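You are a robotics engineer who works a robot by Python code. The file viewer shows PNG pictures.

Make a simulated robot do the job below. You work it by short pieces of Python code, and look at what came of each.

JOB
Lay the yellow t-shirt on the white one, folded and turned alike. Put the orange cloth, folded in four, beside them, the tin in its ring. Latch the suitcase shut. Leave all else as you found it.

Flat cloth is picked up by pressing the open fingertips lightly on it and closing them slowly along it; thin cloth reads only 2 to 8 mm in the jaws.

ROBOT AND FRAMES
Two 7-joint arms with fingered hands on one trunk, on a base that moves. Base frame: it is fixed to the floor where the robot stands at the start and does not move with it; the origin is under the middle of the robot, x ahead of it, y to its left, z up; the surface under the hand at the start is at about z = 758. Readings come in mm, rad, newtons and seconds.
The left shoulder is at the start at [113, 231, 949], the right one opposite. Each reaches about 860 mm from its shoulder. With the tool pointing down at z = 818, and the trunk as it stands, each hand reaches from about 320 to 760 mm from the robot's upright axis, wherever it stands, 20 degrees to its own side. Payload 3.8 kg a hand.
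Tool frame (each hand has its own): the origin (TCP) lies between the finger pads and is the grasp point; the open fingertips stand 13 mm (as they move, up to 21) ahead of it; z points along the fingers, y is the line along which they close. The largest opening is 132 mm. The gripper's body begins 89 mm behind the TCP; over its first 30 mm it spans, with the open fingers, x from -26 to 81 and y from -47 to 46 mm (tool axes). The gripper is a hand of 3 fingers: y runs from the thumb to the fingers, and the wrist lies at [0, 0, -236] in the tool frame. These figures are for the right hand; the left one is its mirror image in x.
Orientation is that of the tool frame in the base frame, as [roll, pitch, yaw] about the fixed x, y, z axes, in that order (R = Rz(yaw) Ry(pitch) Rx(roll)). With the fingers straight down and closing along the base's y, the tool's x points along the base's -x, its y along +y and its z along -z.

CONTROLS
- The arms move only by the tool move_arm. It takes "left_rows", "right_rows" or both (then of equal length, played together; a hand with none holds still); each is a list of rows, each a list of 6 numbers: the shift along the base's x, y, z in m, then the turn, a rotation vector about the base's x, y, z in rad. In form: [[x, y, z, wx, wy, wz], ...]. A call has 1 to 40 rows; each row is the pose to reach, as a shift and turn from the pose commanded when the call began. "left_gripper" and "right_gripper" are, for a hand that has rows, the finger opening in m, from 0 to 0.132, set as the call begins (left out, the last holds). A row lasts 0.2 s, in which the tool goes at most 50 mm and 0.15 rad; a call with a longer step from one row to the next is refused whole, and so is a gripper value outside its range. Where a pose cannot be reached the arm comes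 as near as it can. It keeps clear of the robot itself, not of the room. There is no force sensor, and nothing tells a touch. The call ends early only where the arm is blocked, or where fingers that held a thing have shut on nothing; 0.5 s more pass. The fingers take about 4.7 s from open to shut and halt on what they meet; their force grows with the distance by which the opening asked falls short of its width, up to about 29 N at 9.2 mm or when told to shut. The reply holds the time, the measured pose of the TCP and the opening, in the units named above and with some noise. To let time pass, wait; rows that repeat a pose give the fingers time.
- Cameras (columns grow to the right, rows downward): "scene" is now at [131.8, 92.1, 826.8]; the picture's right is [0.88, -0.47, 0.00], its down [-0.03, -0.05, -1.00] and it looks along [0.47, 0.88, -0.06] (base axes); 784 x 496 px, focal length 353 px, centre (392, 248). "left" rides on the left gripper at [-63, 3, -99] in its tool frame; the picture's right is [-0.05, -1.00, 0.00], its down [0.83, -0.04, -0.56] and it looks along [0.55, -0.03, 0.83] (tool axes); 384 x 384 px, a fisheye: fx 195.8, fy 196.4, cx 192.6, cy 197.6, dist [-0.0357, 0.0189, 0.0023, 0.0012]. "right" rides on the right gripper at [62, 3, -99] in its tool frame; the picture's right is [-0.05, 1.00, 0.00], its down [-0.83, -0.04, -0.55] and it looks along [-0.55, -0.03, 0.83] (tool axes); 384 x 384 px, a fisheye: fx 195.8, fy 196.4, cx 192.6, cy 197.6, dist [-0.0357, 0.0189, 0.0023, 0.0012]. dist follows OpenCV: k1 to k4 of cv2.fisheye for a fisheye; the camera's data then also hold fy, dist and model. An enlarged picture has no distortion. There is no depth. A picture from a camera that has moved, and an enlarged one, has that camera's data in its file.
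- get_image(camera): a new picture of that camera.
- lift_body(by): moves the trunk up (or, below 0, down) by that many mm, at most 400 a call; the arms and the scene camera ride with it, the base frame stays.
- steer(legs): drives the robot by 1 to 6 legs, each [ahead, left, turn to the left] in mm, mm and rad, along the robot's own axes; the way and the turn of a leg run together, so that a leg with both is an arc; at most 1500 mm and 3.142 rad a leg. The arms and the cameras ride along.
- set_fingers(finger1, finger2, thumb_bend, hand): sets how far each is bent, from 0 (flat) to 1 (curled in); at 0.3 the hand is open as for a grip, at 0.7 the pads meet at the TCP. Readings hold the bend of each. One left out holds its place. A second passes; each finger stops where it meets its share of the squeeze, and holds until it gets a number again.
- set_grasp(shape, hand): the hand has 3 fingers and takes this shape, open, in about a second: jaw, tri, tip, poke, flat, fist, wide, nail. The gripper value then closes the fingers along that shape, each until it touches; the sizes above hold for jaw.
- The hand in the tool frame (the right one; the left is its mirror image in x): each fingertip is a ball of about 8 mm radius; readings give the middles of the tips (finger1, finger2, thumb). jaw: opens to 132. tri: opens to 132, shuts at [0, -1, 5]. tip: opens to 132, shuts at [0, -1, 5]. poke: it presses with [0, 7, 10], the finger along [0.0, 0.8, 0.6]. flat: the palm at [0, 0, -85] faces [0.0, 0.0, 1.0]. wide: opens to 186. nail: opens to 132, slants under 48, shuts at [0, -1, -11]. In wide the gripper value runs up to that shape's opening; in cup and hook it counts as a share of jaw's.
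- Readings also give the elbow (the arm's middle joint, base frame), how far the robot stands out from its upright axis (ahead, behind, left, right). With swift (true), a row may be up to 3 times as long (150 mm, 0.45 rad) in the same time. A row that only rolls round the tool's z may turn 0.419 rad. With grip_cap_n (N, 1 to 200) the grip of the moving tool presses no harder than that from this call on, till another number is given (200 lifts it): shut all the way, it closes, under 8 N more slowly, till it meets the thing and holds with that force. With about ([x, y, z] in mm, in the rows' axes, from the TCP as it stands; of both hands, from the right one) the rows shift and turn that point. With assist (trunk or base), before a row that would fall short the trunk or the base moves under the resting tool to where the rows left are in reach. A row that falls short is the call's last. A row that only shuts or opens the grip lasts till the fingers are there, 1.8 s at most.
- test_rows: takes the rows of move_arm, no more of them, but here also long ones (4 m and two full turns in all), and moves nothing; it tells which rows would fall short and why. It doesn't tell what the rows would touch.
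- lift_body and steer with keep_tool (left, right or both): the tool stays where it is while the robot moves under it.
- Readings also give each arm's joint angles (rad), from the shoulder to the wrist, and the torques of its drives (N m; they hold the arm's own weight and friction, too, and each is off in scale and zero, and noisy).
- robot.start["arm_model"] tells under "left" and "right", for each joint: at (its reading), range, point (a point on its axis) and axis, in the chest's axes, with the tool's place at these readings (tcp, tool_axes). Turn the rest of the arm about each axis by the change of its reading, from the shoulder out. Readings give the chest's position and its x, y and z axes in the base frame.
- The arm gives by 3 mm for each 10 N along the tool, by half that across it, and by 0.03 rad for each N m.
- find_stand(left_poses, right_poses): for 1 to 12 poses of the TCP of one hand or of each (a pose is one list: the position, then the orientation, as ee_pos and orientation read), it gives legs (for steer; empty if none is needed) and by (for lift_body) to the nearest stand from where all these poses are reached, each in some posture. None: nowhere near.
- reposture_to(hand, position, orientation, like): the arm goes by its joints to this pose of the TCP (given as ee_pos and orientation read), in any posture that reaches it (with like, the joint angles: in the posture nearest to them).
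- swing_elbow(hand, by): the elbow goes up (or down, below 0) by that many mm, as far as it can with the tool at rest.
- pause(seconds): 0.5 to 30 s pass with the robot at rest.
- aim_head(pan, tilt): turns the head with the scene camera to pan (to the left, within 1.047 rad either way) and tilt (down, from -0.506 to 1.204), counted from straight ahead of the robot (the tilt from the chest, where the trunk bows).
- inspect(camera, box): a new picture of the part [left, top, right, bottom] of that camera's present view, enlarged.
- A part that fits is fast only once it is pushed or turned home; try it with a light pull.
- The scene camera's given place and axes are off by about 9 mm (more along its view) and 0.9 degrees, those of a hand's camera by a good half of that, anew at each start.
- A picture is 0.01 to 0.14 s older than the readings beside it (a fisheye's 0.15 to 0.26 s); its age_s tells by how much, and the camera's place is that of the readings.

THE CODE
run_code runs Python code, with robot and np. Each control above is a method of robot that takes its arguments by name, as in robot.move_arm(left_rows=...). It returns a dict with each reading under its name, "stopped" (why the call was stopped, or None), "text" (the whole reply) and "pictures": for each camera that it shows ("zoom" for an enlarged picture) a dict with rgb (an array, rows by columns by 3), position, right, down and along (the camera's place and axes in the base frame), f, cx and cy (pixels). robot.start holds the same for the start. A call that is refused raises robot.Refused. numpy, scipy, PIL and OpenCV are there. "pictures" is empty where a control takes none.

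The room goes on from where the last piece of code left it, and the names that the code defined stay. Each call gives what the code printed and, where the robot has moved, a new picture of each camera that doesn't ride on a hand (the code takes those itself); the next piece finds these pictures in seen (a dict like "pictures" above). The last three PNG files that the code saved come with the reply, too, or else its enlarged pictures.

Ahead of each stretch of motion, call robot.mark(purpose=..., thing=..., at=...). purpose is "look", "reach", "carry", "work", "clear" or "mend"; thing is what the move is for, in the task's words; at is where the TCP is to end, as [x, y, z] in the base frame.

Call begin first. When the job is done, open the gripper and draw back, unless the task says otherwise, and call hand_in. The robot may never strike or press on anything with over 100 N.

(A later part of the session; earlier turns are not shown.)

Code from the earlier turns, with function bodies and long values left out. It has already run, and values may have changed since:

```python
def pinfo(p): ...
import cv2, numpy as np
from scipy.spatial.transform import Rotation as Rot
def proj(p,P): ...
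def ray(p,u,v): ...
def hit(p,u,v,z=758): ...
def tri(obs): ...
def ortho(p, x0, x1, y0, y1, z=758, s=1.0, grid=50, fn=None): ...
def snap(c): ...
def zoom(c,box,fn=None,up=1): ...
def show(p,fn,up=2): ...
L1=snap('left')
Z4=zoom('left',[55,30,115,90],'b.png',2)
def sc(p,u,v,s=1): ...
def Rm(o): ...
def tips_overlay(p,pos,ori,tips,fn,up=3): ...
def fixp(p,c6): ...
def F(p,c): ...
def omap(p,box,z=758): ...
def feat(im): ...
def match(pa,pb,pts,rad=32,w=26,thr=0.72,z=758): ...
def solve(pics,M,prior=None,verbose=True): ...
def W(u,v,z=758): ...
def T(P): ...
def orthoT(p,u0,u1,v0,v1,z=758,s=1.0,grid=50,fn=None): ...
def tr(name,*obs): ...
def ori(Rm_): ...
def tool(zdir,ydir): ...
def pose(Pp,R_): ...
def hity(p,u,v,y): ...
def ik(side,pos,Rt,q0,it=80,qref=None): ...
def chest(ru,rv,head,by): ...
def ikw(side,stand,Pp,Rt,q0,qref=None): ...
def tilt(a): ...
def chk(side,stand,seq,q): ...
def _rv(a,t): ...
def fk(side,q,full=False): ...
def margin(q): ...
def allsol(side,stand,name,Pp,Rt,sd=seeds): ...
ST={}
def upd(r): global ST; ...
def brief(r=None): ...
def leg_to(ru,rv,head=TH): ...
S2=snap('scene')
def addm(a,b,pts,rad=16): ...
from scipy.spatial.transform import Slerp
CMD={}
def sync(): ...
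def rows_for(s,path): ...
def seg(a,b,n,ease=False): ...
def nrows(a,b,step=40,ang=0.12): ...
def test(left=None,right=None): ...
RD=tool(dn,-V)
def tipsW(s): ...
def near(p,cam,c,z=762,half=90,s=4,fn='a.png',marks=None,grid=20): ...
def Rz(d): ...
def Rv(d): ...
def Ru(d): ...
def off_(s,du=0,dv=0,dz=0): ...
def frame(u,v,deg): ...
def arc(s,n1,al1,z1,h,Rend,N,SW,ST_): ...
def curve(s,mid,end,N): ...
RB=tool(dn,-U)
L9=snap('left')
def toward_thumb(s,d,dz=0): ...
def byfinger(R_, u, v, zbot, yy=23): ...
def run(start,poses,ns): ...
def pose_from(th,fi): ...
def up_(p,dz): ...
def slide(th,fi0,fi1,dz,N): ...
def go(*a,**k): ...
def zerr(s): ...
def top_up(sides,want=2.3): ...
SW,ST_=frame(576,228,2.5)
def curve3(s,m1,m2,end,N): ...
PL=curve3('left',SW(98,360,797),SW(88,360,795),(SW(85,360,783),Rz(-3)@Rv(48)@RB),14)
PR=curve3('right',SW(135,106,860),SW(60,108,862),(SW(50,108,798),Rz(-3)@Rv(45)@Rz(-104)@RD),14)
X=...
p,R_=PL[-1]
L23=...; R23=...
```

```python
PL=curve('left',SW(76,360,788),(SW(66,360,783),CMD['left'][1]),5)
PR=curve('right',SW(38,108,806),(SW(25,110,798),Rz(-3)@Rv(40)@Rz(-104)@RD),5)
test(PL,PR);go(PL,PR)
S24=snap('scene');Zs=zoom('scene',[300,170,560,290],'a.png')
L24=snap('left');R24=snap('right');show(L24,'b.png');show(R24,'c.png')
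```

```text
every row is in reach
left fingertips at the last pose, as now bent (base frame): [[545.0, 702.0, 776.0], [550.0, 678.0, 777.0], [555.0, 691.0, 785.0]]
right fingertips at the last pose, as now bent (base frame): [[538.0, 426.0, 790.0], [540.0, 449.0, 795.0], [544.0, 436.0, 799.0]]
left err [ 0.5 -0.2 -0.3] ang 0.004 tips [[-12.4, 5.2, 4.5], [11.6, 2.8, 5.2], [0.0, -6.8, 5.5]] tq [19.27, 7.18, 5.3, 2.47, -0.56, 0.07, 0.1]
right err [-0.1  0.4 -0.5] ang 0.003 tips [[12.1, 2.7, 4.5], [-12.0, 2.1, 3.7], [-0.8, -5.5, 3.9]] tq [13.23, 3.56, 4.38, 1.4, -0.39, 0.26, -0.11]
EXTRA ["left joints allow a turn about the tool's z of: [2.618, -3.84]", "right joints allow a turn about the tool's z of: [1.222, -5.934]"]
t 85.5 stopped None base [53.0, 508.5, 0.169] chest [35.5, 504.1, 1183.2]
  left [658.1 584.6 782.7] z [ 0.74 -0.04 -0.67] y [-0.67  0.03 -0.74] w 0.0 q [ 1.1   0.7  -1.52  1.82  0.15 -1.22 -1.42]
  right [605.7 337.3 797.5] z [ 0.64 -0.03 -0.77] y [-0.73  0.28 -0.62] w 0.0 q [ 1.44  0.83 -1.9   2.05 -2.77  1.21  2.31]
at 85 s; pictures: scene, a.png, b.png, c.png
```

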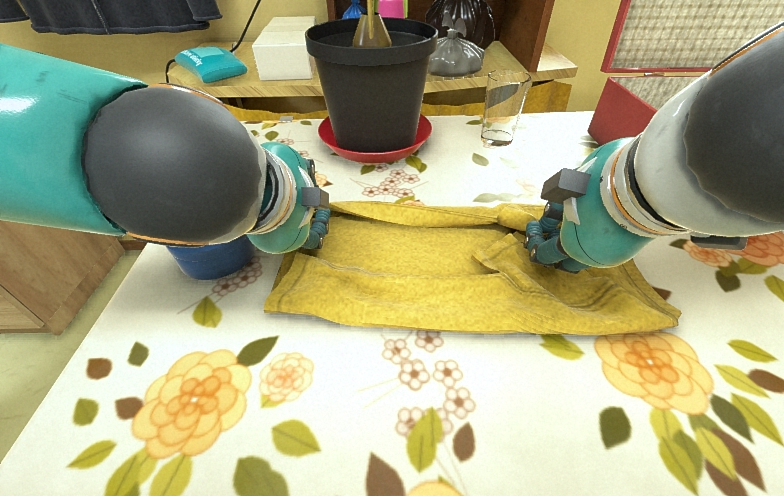

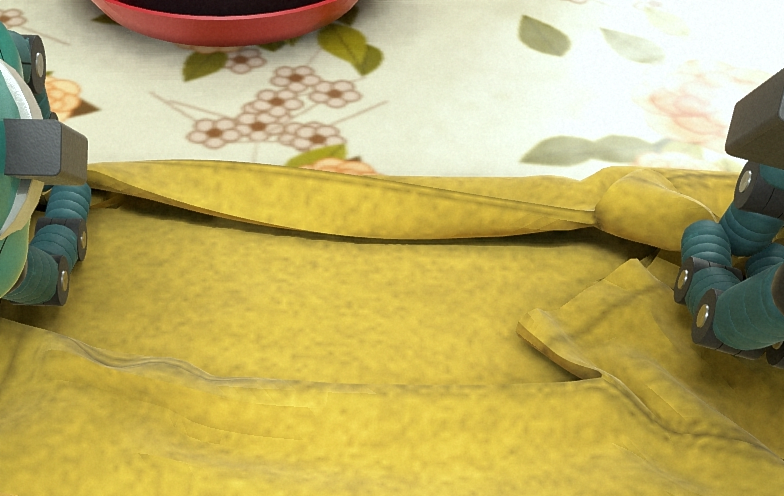

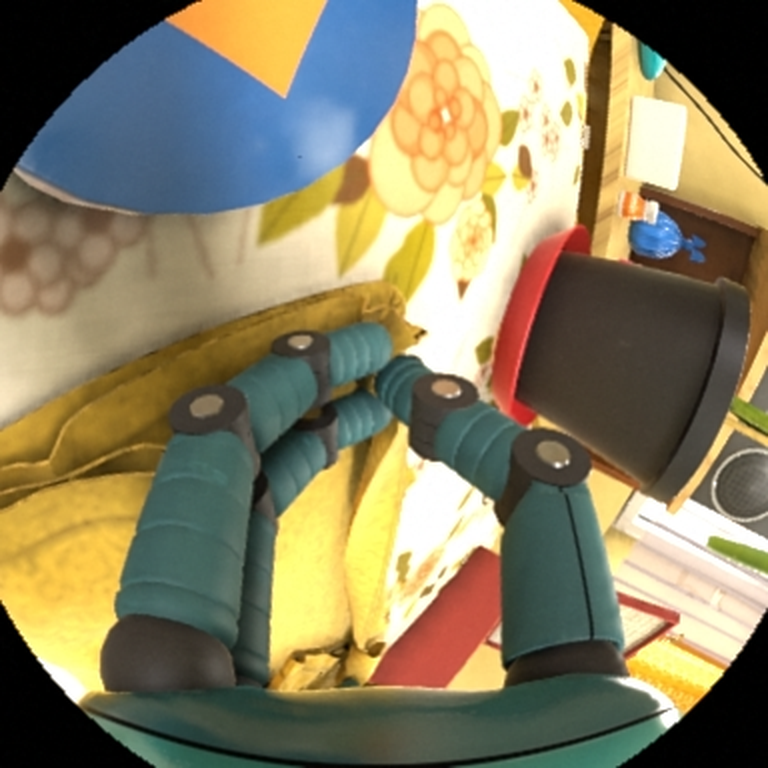

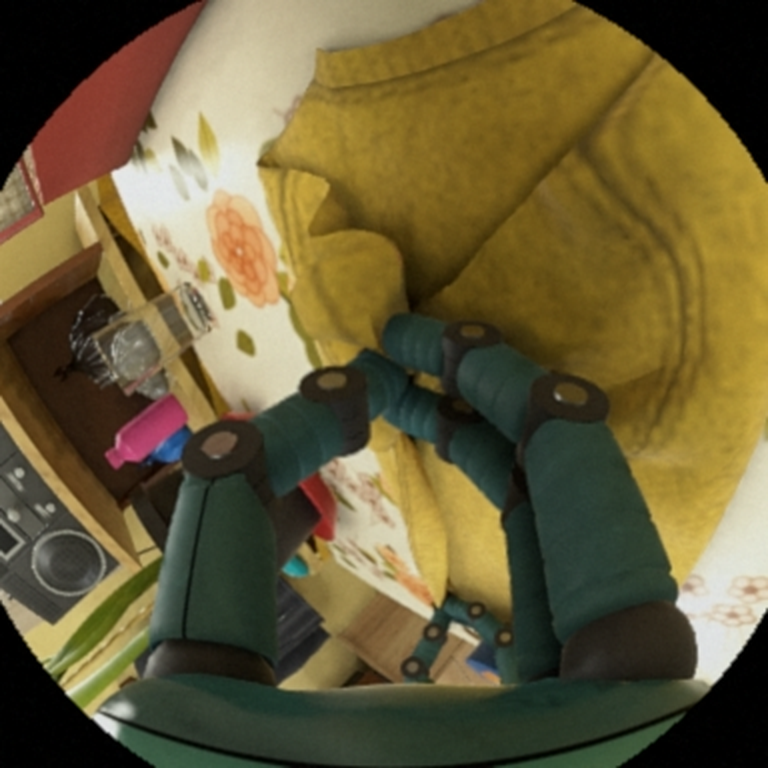

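```python
zs=F(Zs,'scene')
for nm,q,z in [('fold',(480,177),772),('fold',(640,167),775),('fold',(760,172),775),('bend',(420,240),770),('edge',(250,162),780),('edge',(560,212),782)]: print(nm,ST_(hit(zs,*q,z)))
print('shoulder',ST_(hit(F(R24,'right'),259/2,163/2,768)),'collar',ST_(hit(F(R24,'right'),317/2,50/2,764)))
print('hem fold',ST_(hit(F(L24,'left'),400/2,290/2,765)))
```

```text
fold [ 96.9 187.9 772. ]
fold [101.3 123.7 775. ]
fold [ 99.2  76.7 775. ]
bend [ 59.1 214.1 770. ]
edge [ 93.6 280.5 780. ]
edge [ 62.4 162.9 782. ]
shoulder [ 88.6  30.3 768. ] collar [ 40.3   2.4 764. ]
hem fold [ 97.2 376.4 765. ]
at 85 s; pictures: none, as the robot has not moved
```

```python
PL=curve('left',SW(55,360,786),(SW(46,360,783),CMD['left'][1]),4)
PR=curve('right',SW(15,111,803),(SW(5,112,799),Rz(-3)@Rv(37)@Rz(-104)@RD),4)
go(PL,PR,quiet=True)
robot.mark(purpose="clear",thing="yellow t-shirt",at=W(590,586,850).tolist())
fl=T(tipsW('left')[:2].mean(0)); fr=T(tipsW('right')[:2].mean(0)); print(fl,fr)
La=byfinger(Rz(-3)@Rv(36)@RB,fl[0]-6,fl[1],fl[2]-5,21); Lb=byfinger(Rz(-3)@Rv(18)@RB,fl[0]-40,fl[1],fl[2]-4,21)
Ra=byfinger(Rz(-3)@Rv(28)@Rz(-104)@RD,fr[0]-6,fr[1]+2,fr[2]-5,21); Rb=byfinger(Rz(-3)@Rv(15)@Rz(-104)@RD,fr[0]-42,fr[1]+12,fr[2]-5,21)
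PL=run(CMD['left'],[La,Lb],[5,5]);PR=run(CMD['right'],[Ra,Rb],[5,5])
go(PL,PR,26,26)
S25=snap('scene');Zs=zoom('scene',[250,170,640,330],'a.png')
L25=snap('left');R25=snap('right');show(L25,'b.png');show(R25,'c.png')
```

```text
EXTRA ["left joints allow a turn about the tool's z of: [2.618, -3.84]", "right joints allow a turn about the tool's z of: [1.222, -5.934]"]
[638.6 585.8 776.5] [586.3 340.2 793.8]
left err [ 0.5  0.1 -0.1] ang 0.004 tips [[-11.8, 21.3, 5.0], [11.5, 20.8, 5.3], [-0.4, -21.7, 4.1]] tq [20.61, 6.86, 6.0, 1.51, -0.27, 0.15, 0.18]
right err [ 0.6  0.5 -0.2] ang 0.003 tips [[12.6, 20.7, 5.0], [-12.0, 21.4, 5.3], [0.3, -22.6, 4.3]] tq [13.17, 3.75, 4.72, 0.57, -0.3, 0.11, -0.03]
EXTRA ["left joints allow a turn about the tool's z of: [1.92, -5.934]", "right joints allow a turn about the tool's z of: [2.094, -5.411]"]
t 89.2 stopped None base [52.9, 508.5, 0.169] chest [35.4, 504.2, 1183.2]
  left [617.5 585.  791.6] z [ 0.31 -0.02 -0.95] y [-0.95  0.05 -0.31] w 26.6 q [ 1.26  0.74 -1.43  1.76  0.94 -1.23 -1.78]
  right [563.  346.7 806.7] z [ 0.26 -0.01 -0.97] y [-0.92  0.29 -0.25] w 26.3 q [ 1.6   0.87 -1.88  1.99 -2.09  1.    1.96]
at 89 s; pictures: scene, a.png, b.png, c.png
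```

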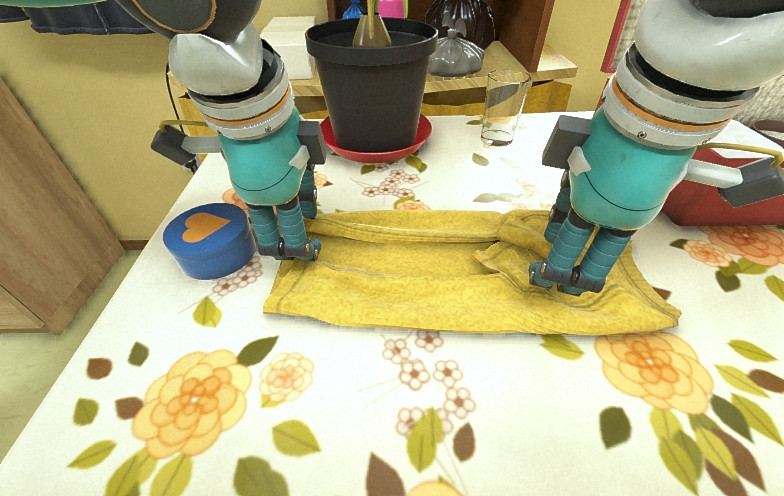

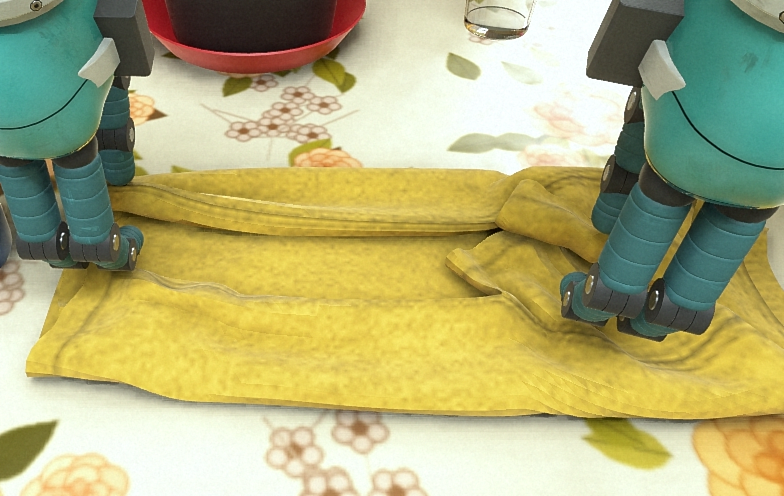

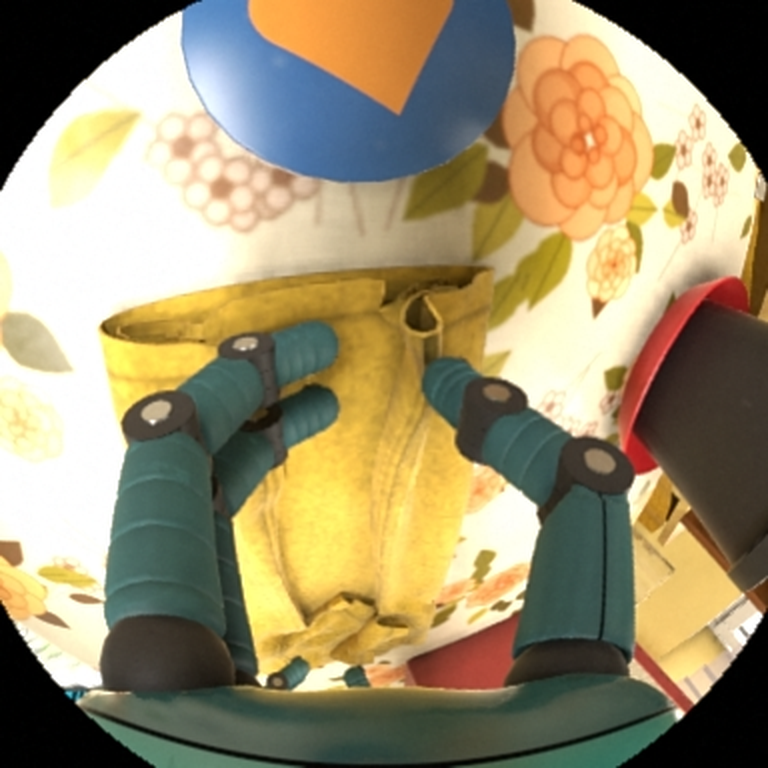

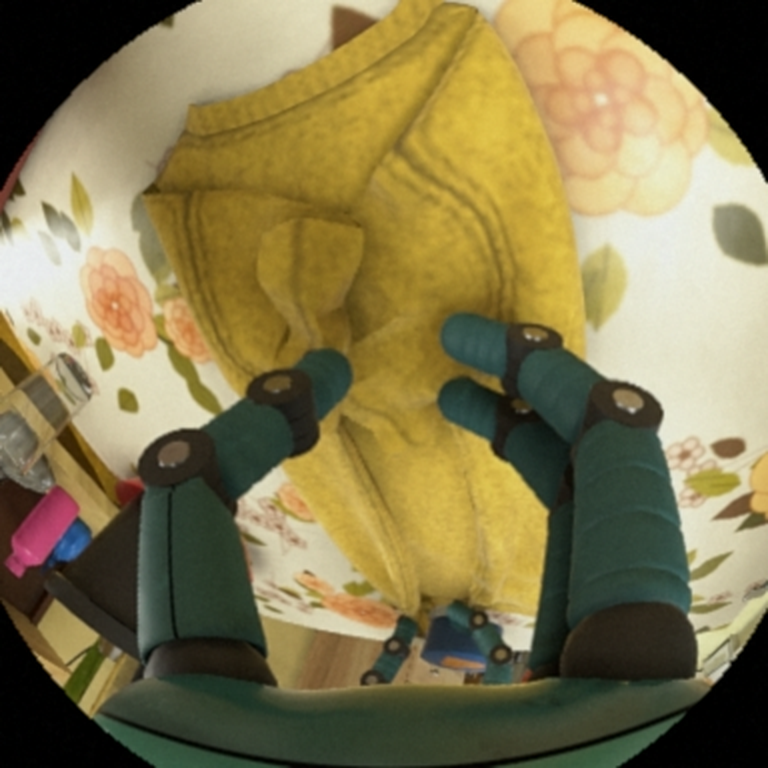

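```python
near(L25,'left',(630,570),z=772,fn='a.png',marks=tipsW('left'));near(R25,'right',(600,330),z=778,fn='b.png',marks=tipsW('right'))
print(T(tipsW('left')[2]),T(tipsW('right')[2]))
orthoT(F(S25,'scene'),450,750,200,650,z=770,s=2.2,fn='c.png')
```

```text
[639.4 584.2 794.4] [584.8 339.8 808.2]
at 89 s; pictures: a.png, b.png, c.png
```

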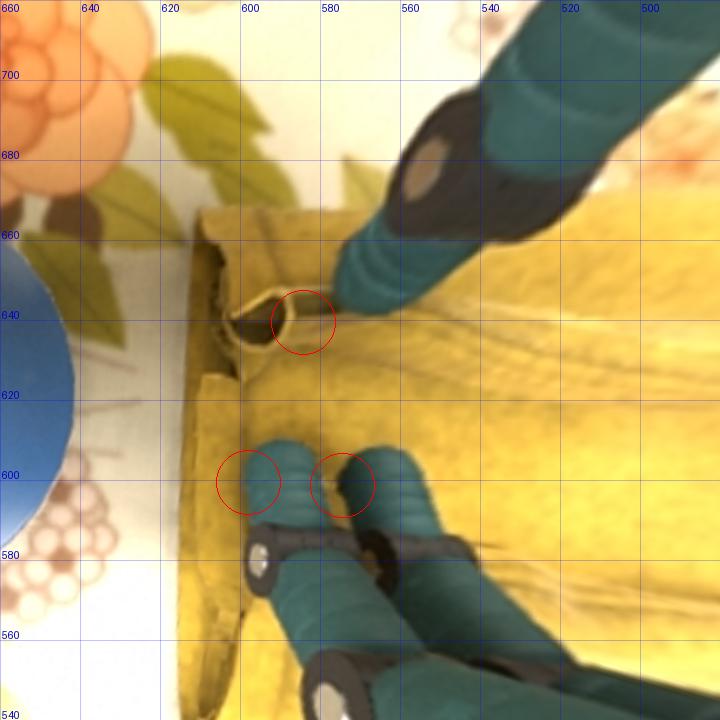

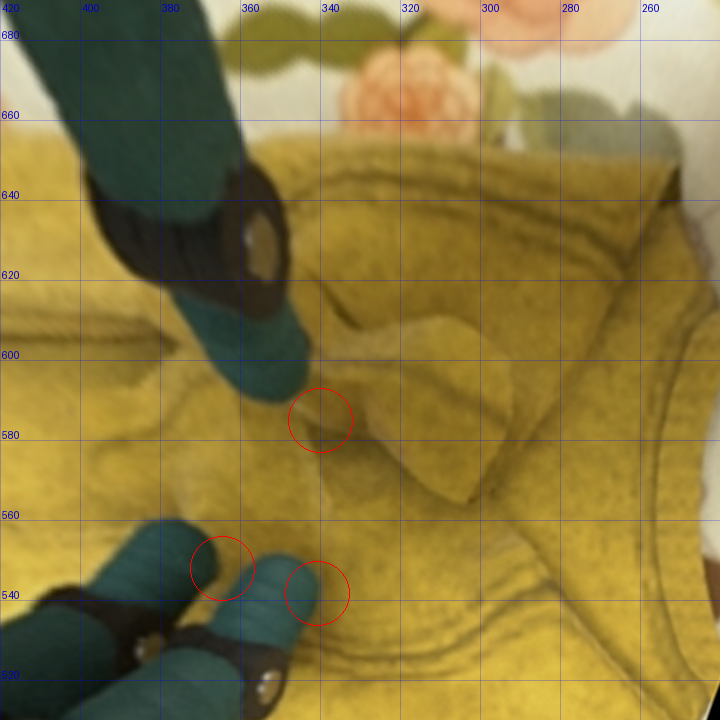

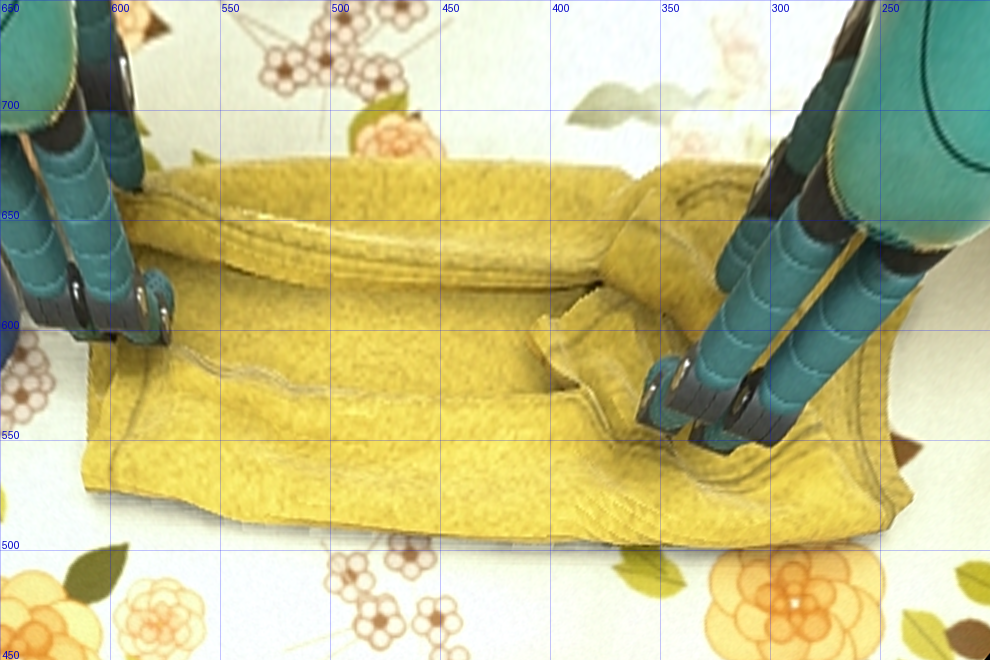

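```python
def bythumb(R_,u,v,zc,yy=22): return (W(u,v,zc)-R_@np.array([0,-yy,4.]),R_)
robot.mark(purpose="work",thing="yellow t-shirt",at=W(595,584,785).tolist())
RL=Rz(-3)@Rv(-13)@RB; RR=Rv(-13)@Rz(-104)@RD
PL=run(CMD['left'],[bythumb(Rz(-3)@Rv(0)@RB,657,583,795),bythumb(RL,658,583,777),bythumb(RL,614,584,776),bythumb(Rz(-3)@RB,590,610,860)],[3,3,6,4])
PR=run(CMD['right'],[bythumb(Rz(-104)@RD,626,324,812),bythumb(RR,628,324,791),bythumb(RR,558,342,788),bythumb(Rz(-90)@RD,545,335,870)],[3,3,6,4])
test(PL,PR);go(PL,PR)
S26=snap('scene');orthoT(F(S26,'scene'),450,750,200,650,z=770,s=2.2,fn='a.png')
L26=snap('left');R26=snap('right');show(L26,'b.png');show(R26,'c.png')
```

```text
every row is in reach
left fingertips at the last pose, as now bent (base frame): [[431.0, 710.0, 859.0], [434.0, 686.0, 859.0], [475.0, 703.0, 860.0]]
right fingertips at the last pose, as now bent (base frame): [[438.0, 405.0, 869.0], [434.0, 429.0, 869.0], [479.0, 425.0, 870.0]]
left err [-0.6 -0.4  0.1] ang 0.005 tips [[-11.8, 21.3, 5.0], [11.5, 20.8, 5.3], [-0.4, -21.7, 4.1]] tq [21.42, 7.38, 6.09, 1.72, -0.05, 0.15, 0.19]
right err [-0.5  0.5 -0.4] ang 0.005 tips [[12.6, 20.7, 5.0], [-12.0, 21.4, 5.3], [0.3, -22.6, 4.3]] tq [13.59, 3.06, 4.98, -0.44, 0.07, 0.08, -0.09]
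EXTRA ["left joints allow a turn about the tool's z of: [1.047, -5.061]", "right joints allow a turn about the tool's z of: [1.571, -4.363]"]
t 92.9 stopped None base [52.9, 508.4, 0.169] chest [35.5, 504.0, 1183.1]
  left [567.5 610.7 864.1] z [ 0. -0. -1.] y [-1.    0.05 -0.  ] w 26.3 q [ 1.36  0.85 -1.32  1.82  1.4  -1.42 -1.94]
  right [522.5 335.5 873.6] z [ 0.  0. -1.] y [-1.  0. -0.] w 26.3 q [ 1.73  0.99 -1.83  2.03 -1.58  1.06  1.36]
at 93 s; pictures: scene, a.png, b.png, c.png
```

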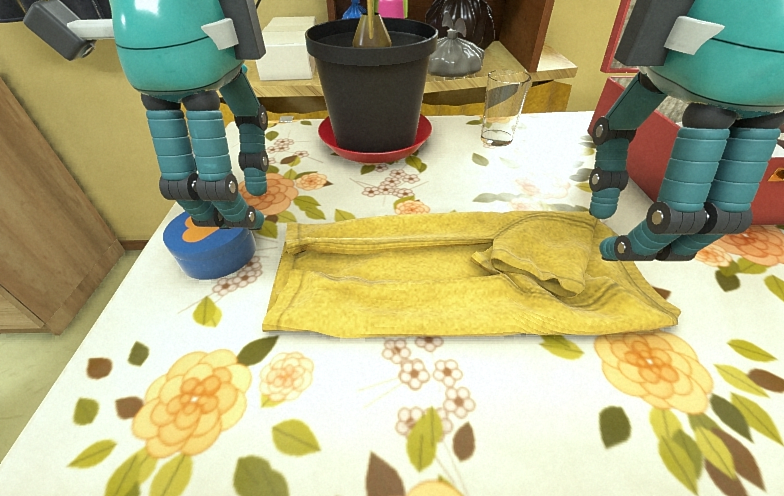

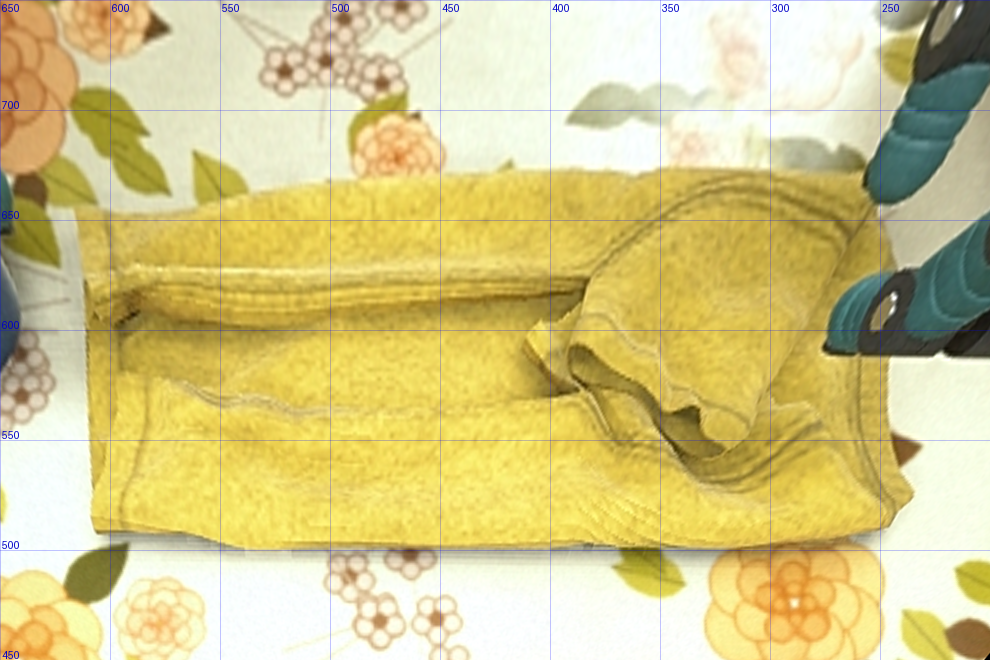

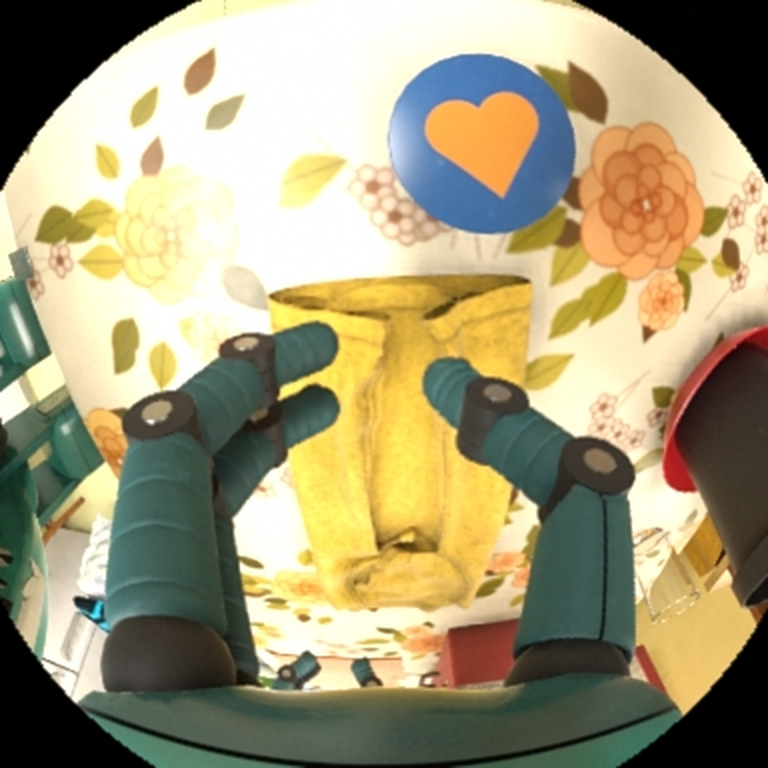

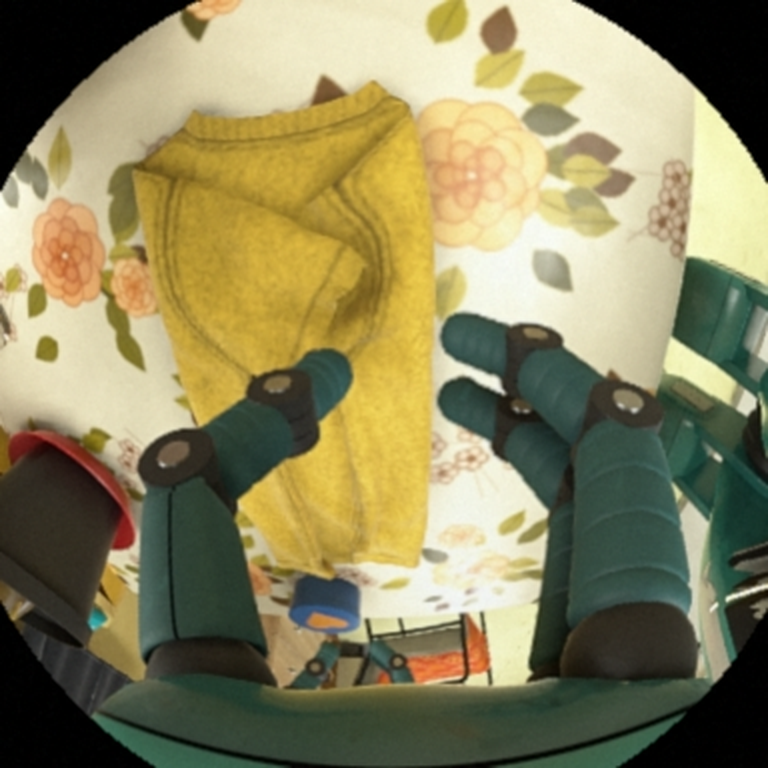

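```python
orthoT(F(L26,'left'),540,720,600,780,z=803,s=4,grid=20,fn='a.png')
orthoT(F(R26,'right'),460,700,200,440,z=765,s=3,grid=20,fn='b.png')
orthoT(F(L26,'left'),480,700,500,680,z=764,s=4,grid=20,fn='c.png')
RH=Ru(-3.5)@RD
park=(W(470,790,900),Rz(-3)@RB)
PL=seg(CMD['left'],park,14,True)
PR=curve3('right',W(560,430,875),W(590,585,860),(W(591,588,800),RH),14)
test(PL,PR)
test(None,PR+[(W(591,588,773),RH),(W(588,420,900),Ru(20)@RD),(W(583,270,797),Ru(42)@RD)])
```

```text
every row is in reach
left fingertips at the last pose, as now bent (base frame): [[304.0, 869.0, 895.0], [307.0, 845.0, 895.0], [348.0, 862.0, 896.0]]
right fingertips at the last pose, as now bent (base frame): [[495.0, 663.0, 796.0], [472.0, 659.0, 796.0], [476.0, 703.0, 794.0]]
right hand would fall short: row 9, 10, 11, 12, 13, 14, 15, 16 (row 9: the arm would meet the other arm; short by 10.0 mm and 0.052 rad; another posture of the arm reaches the last pose; with assist the robot looks for a place from which the rows are in reach)
right fingertips at the last pose, as now bent (base frame): [[541.0, 357.0, 779.0], [518.0, 353.0, 779.0], [524.0, 386.0, 809.0]]
at 93 s; pictures: scene, a.png, b.png, c.png
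```

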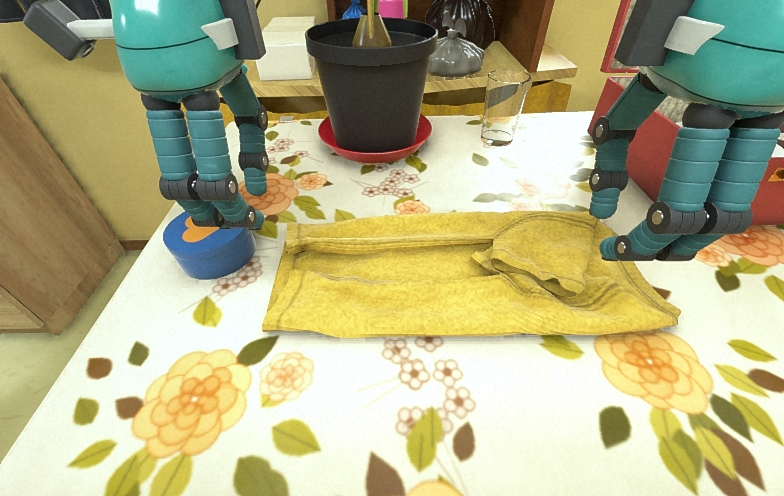

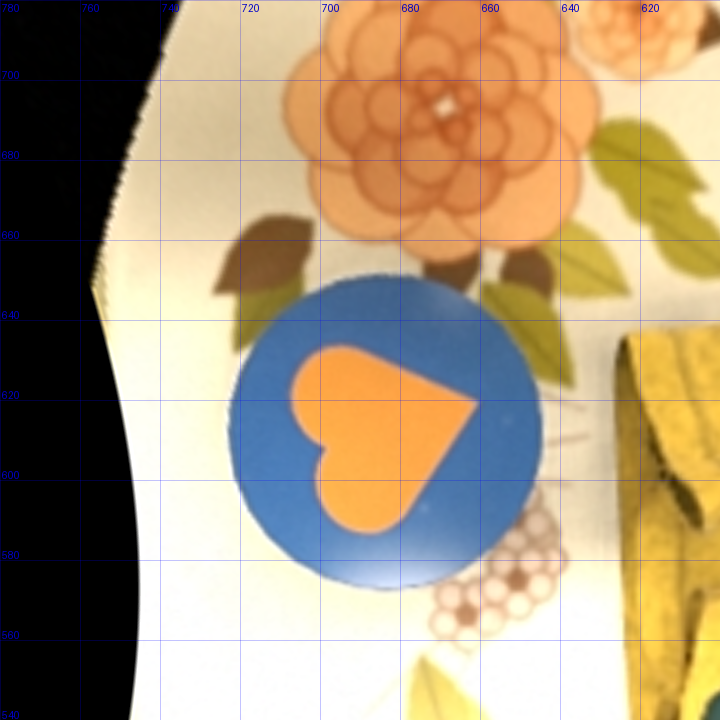

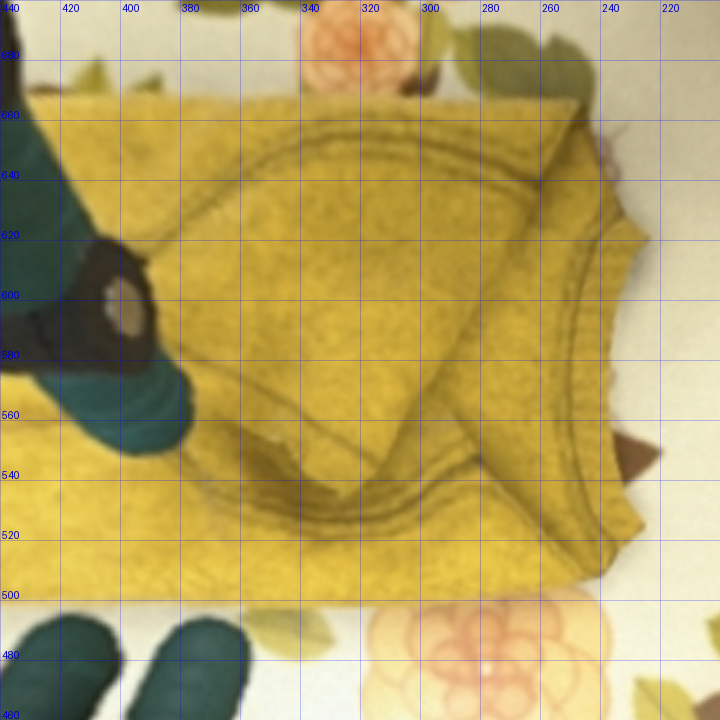

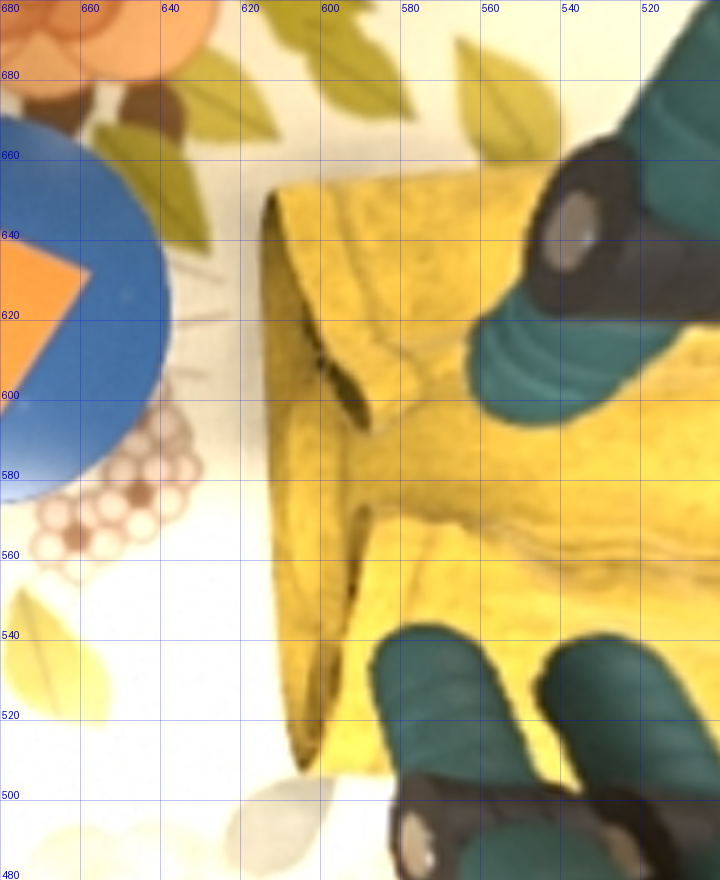

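```python
def intool(p,cam,s,u,v,x):
    q=F(p,cam); R_=Rm(ST[s+'_orientation']); o=R_.T@(q['position']-np.array(ST[s+'_ee_pos'])); d=R_.T@ray(q,u,v); return np.round(o+d*(x-o[0])/d[0],1)
for q in [(497,395),(600,462),(632,480),(445,383)]: print(q,intool(L26,'left','left',q[0]/2,q[1]/2,-11),intool(L26,'left','left',q[0]/2,q[1]/2,0))
```

```text
(497, 395) [-11.  -29.5 -22.3] [  0.  -36.1  -5.8]
(600, 462) [-11.  -47.9 -47. ] [  0.  -58.5 -35.8]
(632, 480) [-11.  -53.9 -53.1] [  0.  -65.7 -43.2]
(445, 383) [-11.  -16.9 -17.5] [ -0.  -20.8  -0.1]
at 93 s; pictures: none, as the robot has not moved
```

```python
robot.mark(purpose="reach",thing="yellow t-shirt",at=W(582,588,775).tolist())
PR=curve3('right',W(560,430,875),W(582,585,860),(W(582,586,803),RH),14)
go(PL,PR,None,32)
R27=snap('right');near(R27,'right',(582,586),z=763,fn='a.png',marks=tipsW('right'));show(R27,'b.png')
```

```text
left err [ 0.5 -0.3 -0.1] ang 0.005 tips [[-11.8, 21.3, 5.0], [11.5, 20.8, 5.3], [-0.4, -21.7, 4.1]] tq [12.64, 11.05, 5.2, 1.08, 0.08, 0.09, 0.13]
right err [ 0.2  0.1 -0.2] ang 0.003 tips [[12.2, 24.0, 4.5], [-11.7, 24.0, 4.8], [-0.5, -25.1, 3.5]] tq [14.91, 3.25, 4.28, -1.06, 0.0, 0.11, -0.09]
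EXTRA ["left joints allow a turn about the tool's z of: [0.698, -5.061]", "right joints allow a turn about the tool's z of: [3.316, -2.618]"]
t 96.2 stopped None base [53.0, 508.4, 0.169] chest [35.8, 504.0, 1183.0]
  left [470.5 789.7 899.9] z [ 0.   -0.01 -1.  ] y [-1.    0.05 -0.  ] w 26.3 q [ 1.19  1.53 -1.27  2.27  1.49 -1.28 -2.16]
  right [582.2 586.1 802.8] z [ 0.   -0.06 -1.  ] y [-0.   -1.    0.06] w 31.9 q [ 1.65  0.1  -1.7   1.05 -1.48  1.22 -0.3 ]
at 96 s; pictures: scene, a.png, b.png
```

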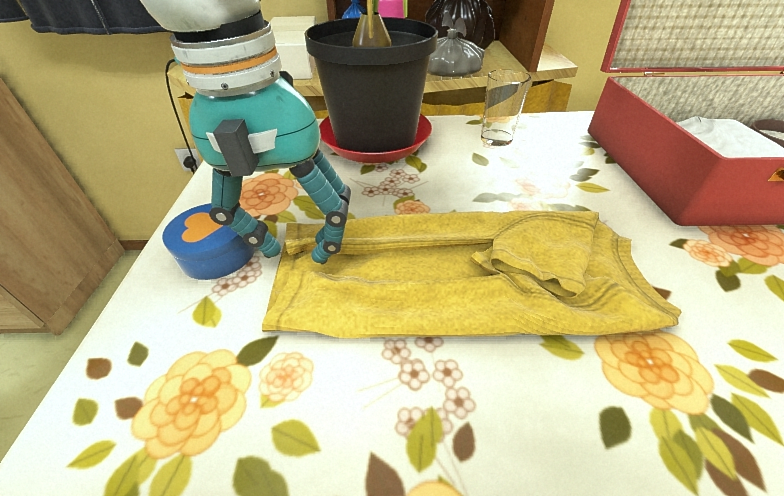

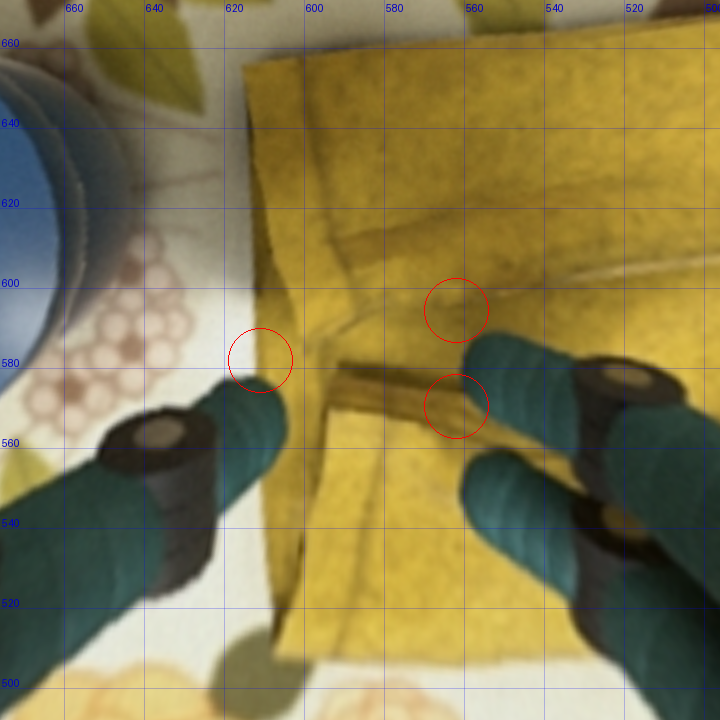

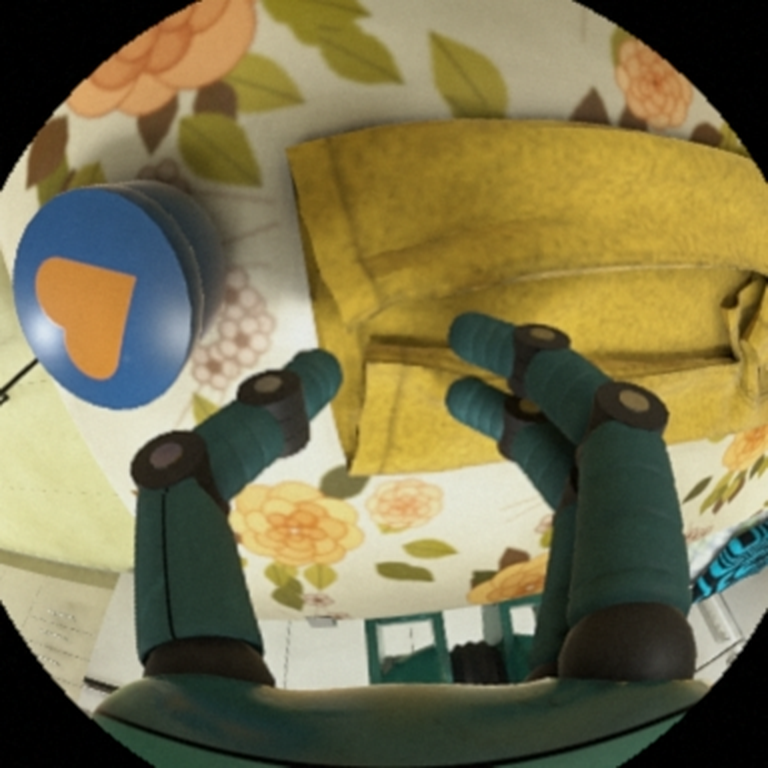

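```python
trr=(W(583,584,774.5),RH)
go(None,run(CMD['right'],[up_(trr,9),trr],[2,3]))
top_up(['right'],2.6)
c=CMD['right'];pr=seg(c,(c[0]+W(0,-14,0),c[1]),6)
go(None,pr+pr[-1:],None,0)
R28=snap('right');show(R28,'b.png');Zs=zoom('scene',[220,180,420,340],'a.png')
```

```text
right err [0.7 0.4 0.8] ang 0.003 tips [[12.2, 24.0, 4.5], [-11.7, 24.0, 4.8], [-0.5, -25.1, 3.5]] tq [13.65, 2.8, 3.2, -0.98, -0.24, -0.1, -0.13]
EXTRA ["right joints allow a turn about the tool's z of: [3.316, -2.618]"]
t 97.4 stopped None base [53.0, 508.5, 0.169] chest [35.5, 504.1, 1183.1]
  left [470.3 789.9 899.9] z [ 0.   -0.01 -1.  ] y [-1.    0.05 -0.  ] w 26.3 q [ 1.19  1.53 -1.27  2.27  1.49 -1.28 -2.15]
  right [583.7 584.4 775.3] z [ 0.   -0.06 -1.  ] y [-0.   -1.    0.06] w 31.9 q [ 1.6   0.06 -1.72  0.99 -1.5   1.19 -0.33]
EXTRA ["right joints allow a turn about the tool's z of: [3.316, -2.618]"]
{'right': (np.float64(772.2), np.float64(2.7))}
right err [0.3 0.6 3.1] ang 0.003 tips [[11.4, 5.9, 6.2], [-11.7, 7.7, 5.4], [0.1, -8.8, 5.5]] tq [12.09, 2.42, 2.43, -0.54, -0.08, -0.24, -0.06]
EXTRA ["right joints allow a turn about the tool's z of: [3.316, -2.618]"]
t 99.7 stopped None base [52.9, 508.4, 0.169] chest [35.2, 503.9, 1183.0]
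  left [469.9 789.8 899.7] z [ 0.   -0.01 -1.  ] y [-1.    0.05 -0.  ] w 26.3 q [ 1.19  1.52 -1.27  2.27  1.49 -1.28 -2.16]
  right [583.3 570.6 775.3] z [ 0.   -0.06 -1.  ] y [-0.   -1.    0.06] w 0.0 q [ 1.6   0.11 -1.73  1.05 -1.51  1.18 -0.31]
at 100 s; pictures: scene, b.png, a.png
```

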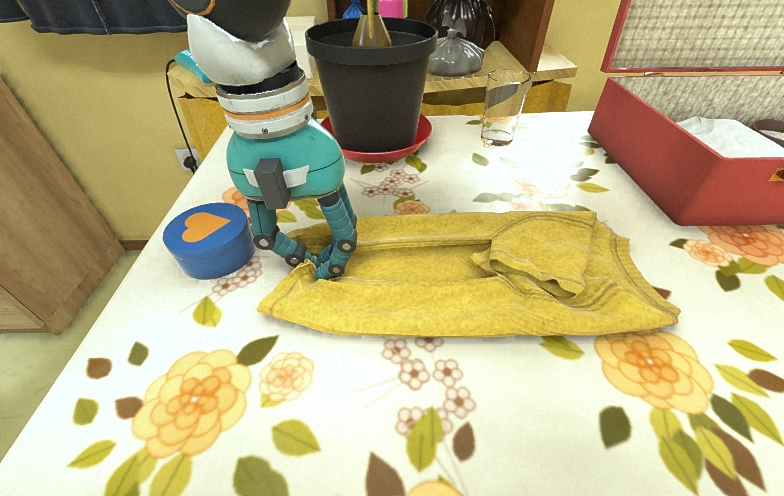

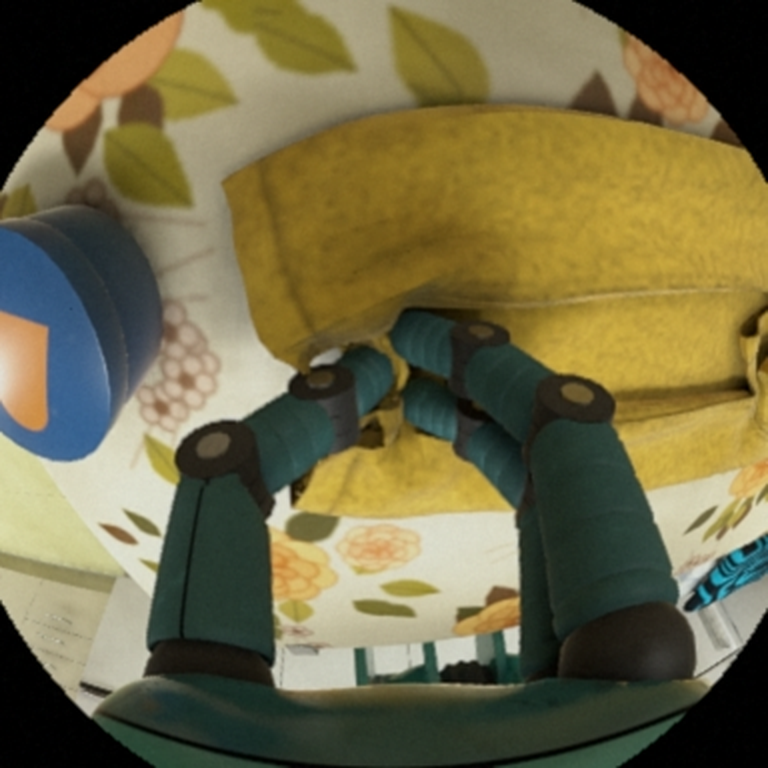

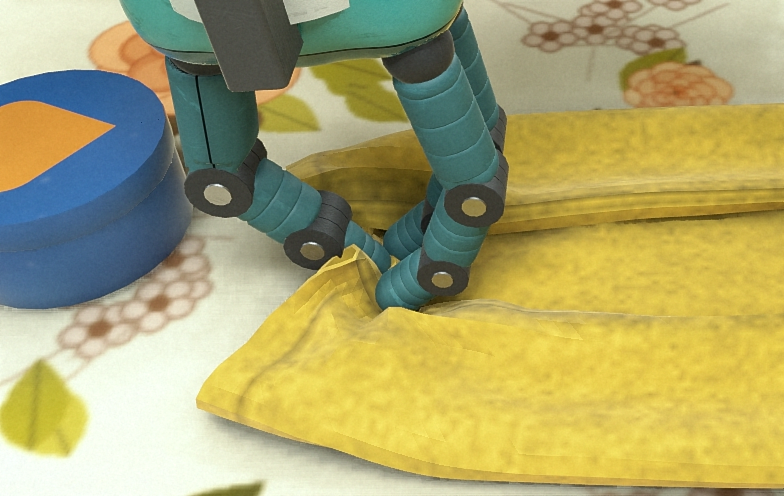

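```python
robot.mark(purpose="work",thing="yellow t-shirt",at=W(583,272,800).tolist())
c=CMD['right']; PRF=[]; N=22
for i in range(1,N+1):
    t=i/N; k=(1-np.cos(np.pi*t))/2
    PRF.append((W(583,570+(272-570)*k,772+(803-772)*k+116*np.sin(np.pi*t)),Ru(-3.5+45.5*min(1,t*1.35))@RD))
test(None,PRF)
go(None,PRF[:12])
R29=snap('right');show(R29,'b.png');Zs=zoom('scene',[300,120,700,380],'a.png')
```

```text
every row is in reach
right fingertips at the last pose, as now bent (base frame): [[539.0, 371.0, 795.0], [515.0, 365.0, 796.0], [525.0, 377.0, 805.0]]
right err [-0.1 -0.   1. ] ang 0.004 tips [[12.1, 4.7, 5.4], [-11.8, 5.9, 4.4], [0.1, -7.4, 4.2]] tq [13.87, 4.62, 5.84, 0.3, 0.23, -0.27, -0.05]
EXTRA ["right joints allow a turn about the tool's z of: [4.887, -2.269]"]
t 102.9 stopped None base [52.9, 508.4, 0.169] chest [35.1, 504.0, 1183.4]
  left [470.3 789.9 899.9] z [ 0.   -0.01 -1.  ] y [-1.    0.05 -0.  ] w 26.3 q [ 1.19  1.52 -1.27  2.27  1.49 -1.28 -2.16]
  right [582.9 399.8 905.5] z [ 0.    0.5  -0.87] y [-0.   -0.87 -0.5 ] w 0.0 q [ 1.43  1.06 -1.46  1.81 -1.28  0.86 -0.69]
at 103 s; pictures: scene, b.png, a.png
```

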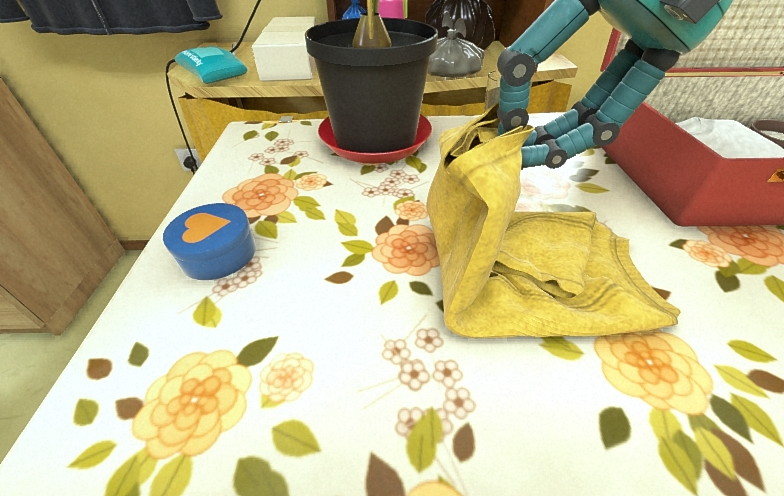

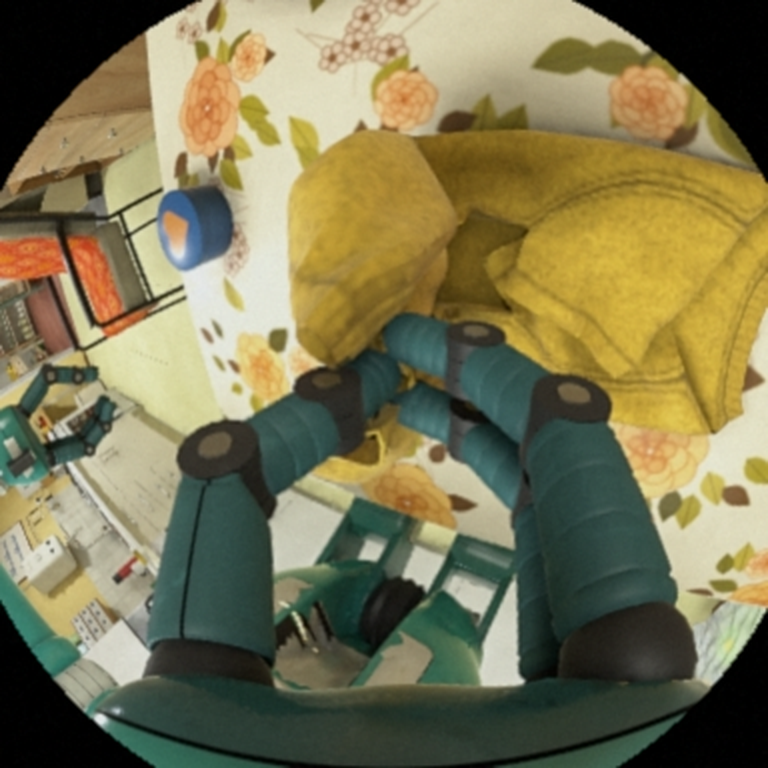

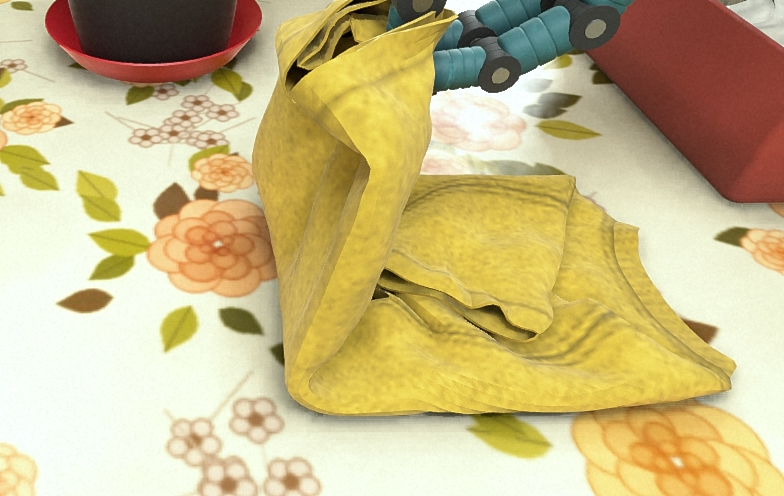

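```python
go(None,PRF[12:])
R30=snap('right');show(R30,'b.png');S30=snap('scene');Zs=zoom('scene',[400,160,740,380],'a.png')
orthoT(F(S30,'scene'),450,750,180,520,z=780,s=2.5,fn='c.png')
```

```text
right err [ 0.2 -0.4  0. ] ang 0.004 tips [[12.1, 4.7, 5.4], [-11.8, 5.9, 4.4], [0.1, -7.4, 4.2]] tq [11.92, 8.18, 5.14, 1.41, 0.38, -0.14, -0.04]
EXTRA ["right joints allow a turn about the tool's z of: [5.411, -1.571]"]
t 108.9 stopped None base [53.0, 508.5, 0.169] chest [35.4, 504.0, 1183.2]
  left [470.4 789.8 899.9] z [ 0.   -0.01 -1.  ] y [-1.    0.05 -0.  ] w 26.3 q [ 1.19  1.52 -1.27  2.27  1.49 -1.28 -2.16]
  right [583.2 271.6 803. ] z [ 0.    0.67 -0.75] y [ 0.   -0.75 -0.67] w 0.0 q [ 0.98  1.17 -1.27  1.52 -0.92  0.85 -1.48]
at 109 s; pictures: scene, b.png, a.png, c.png
```

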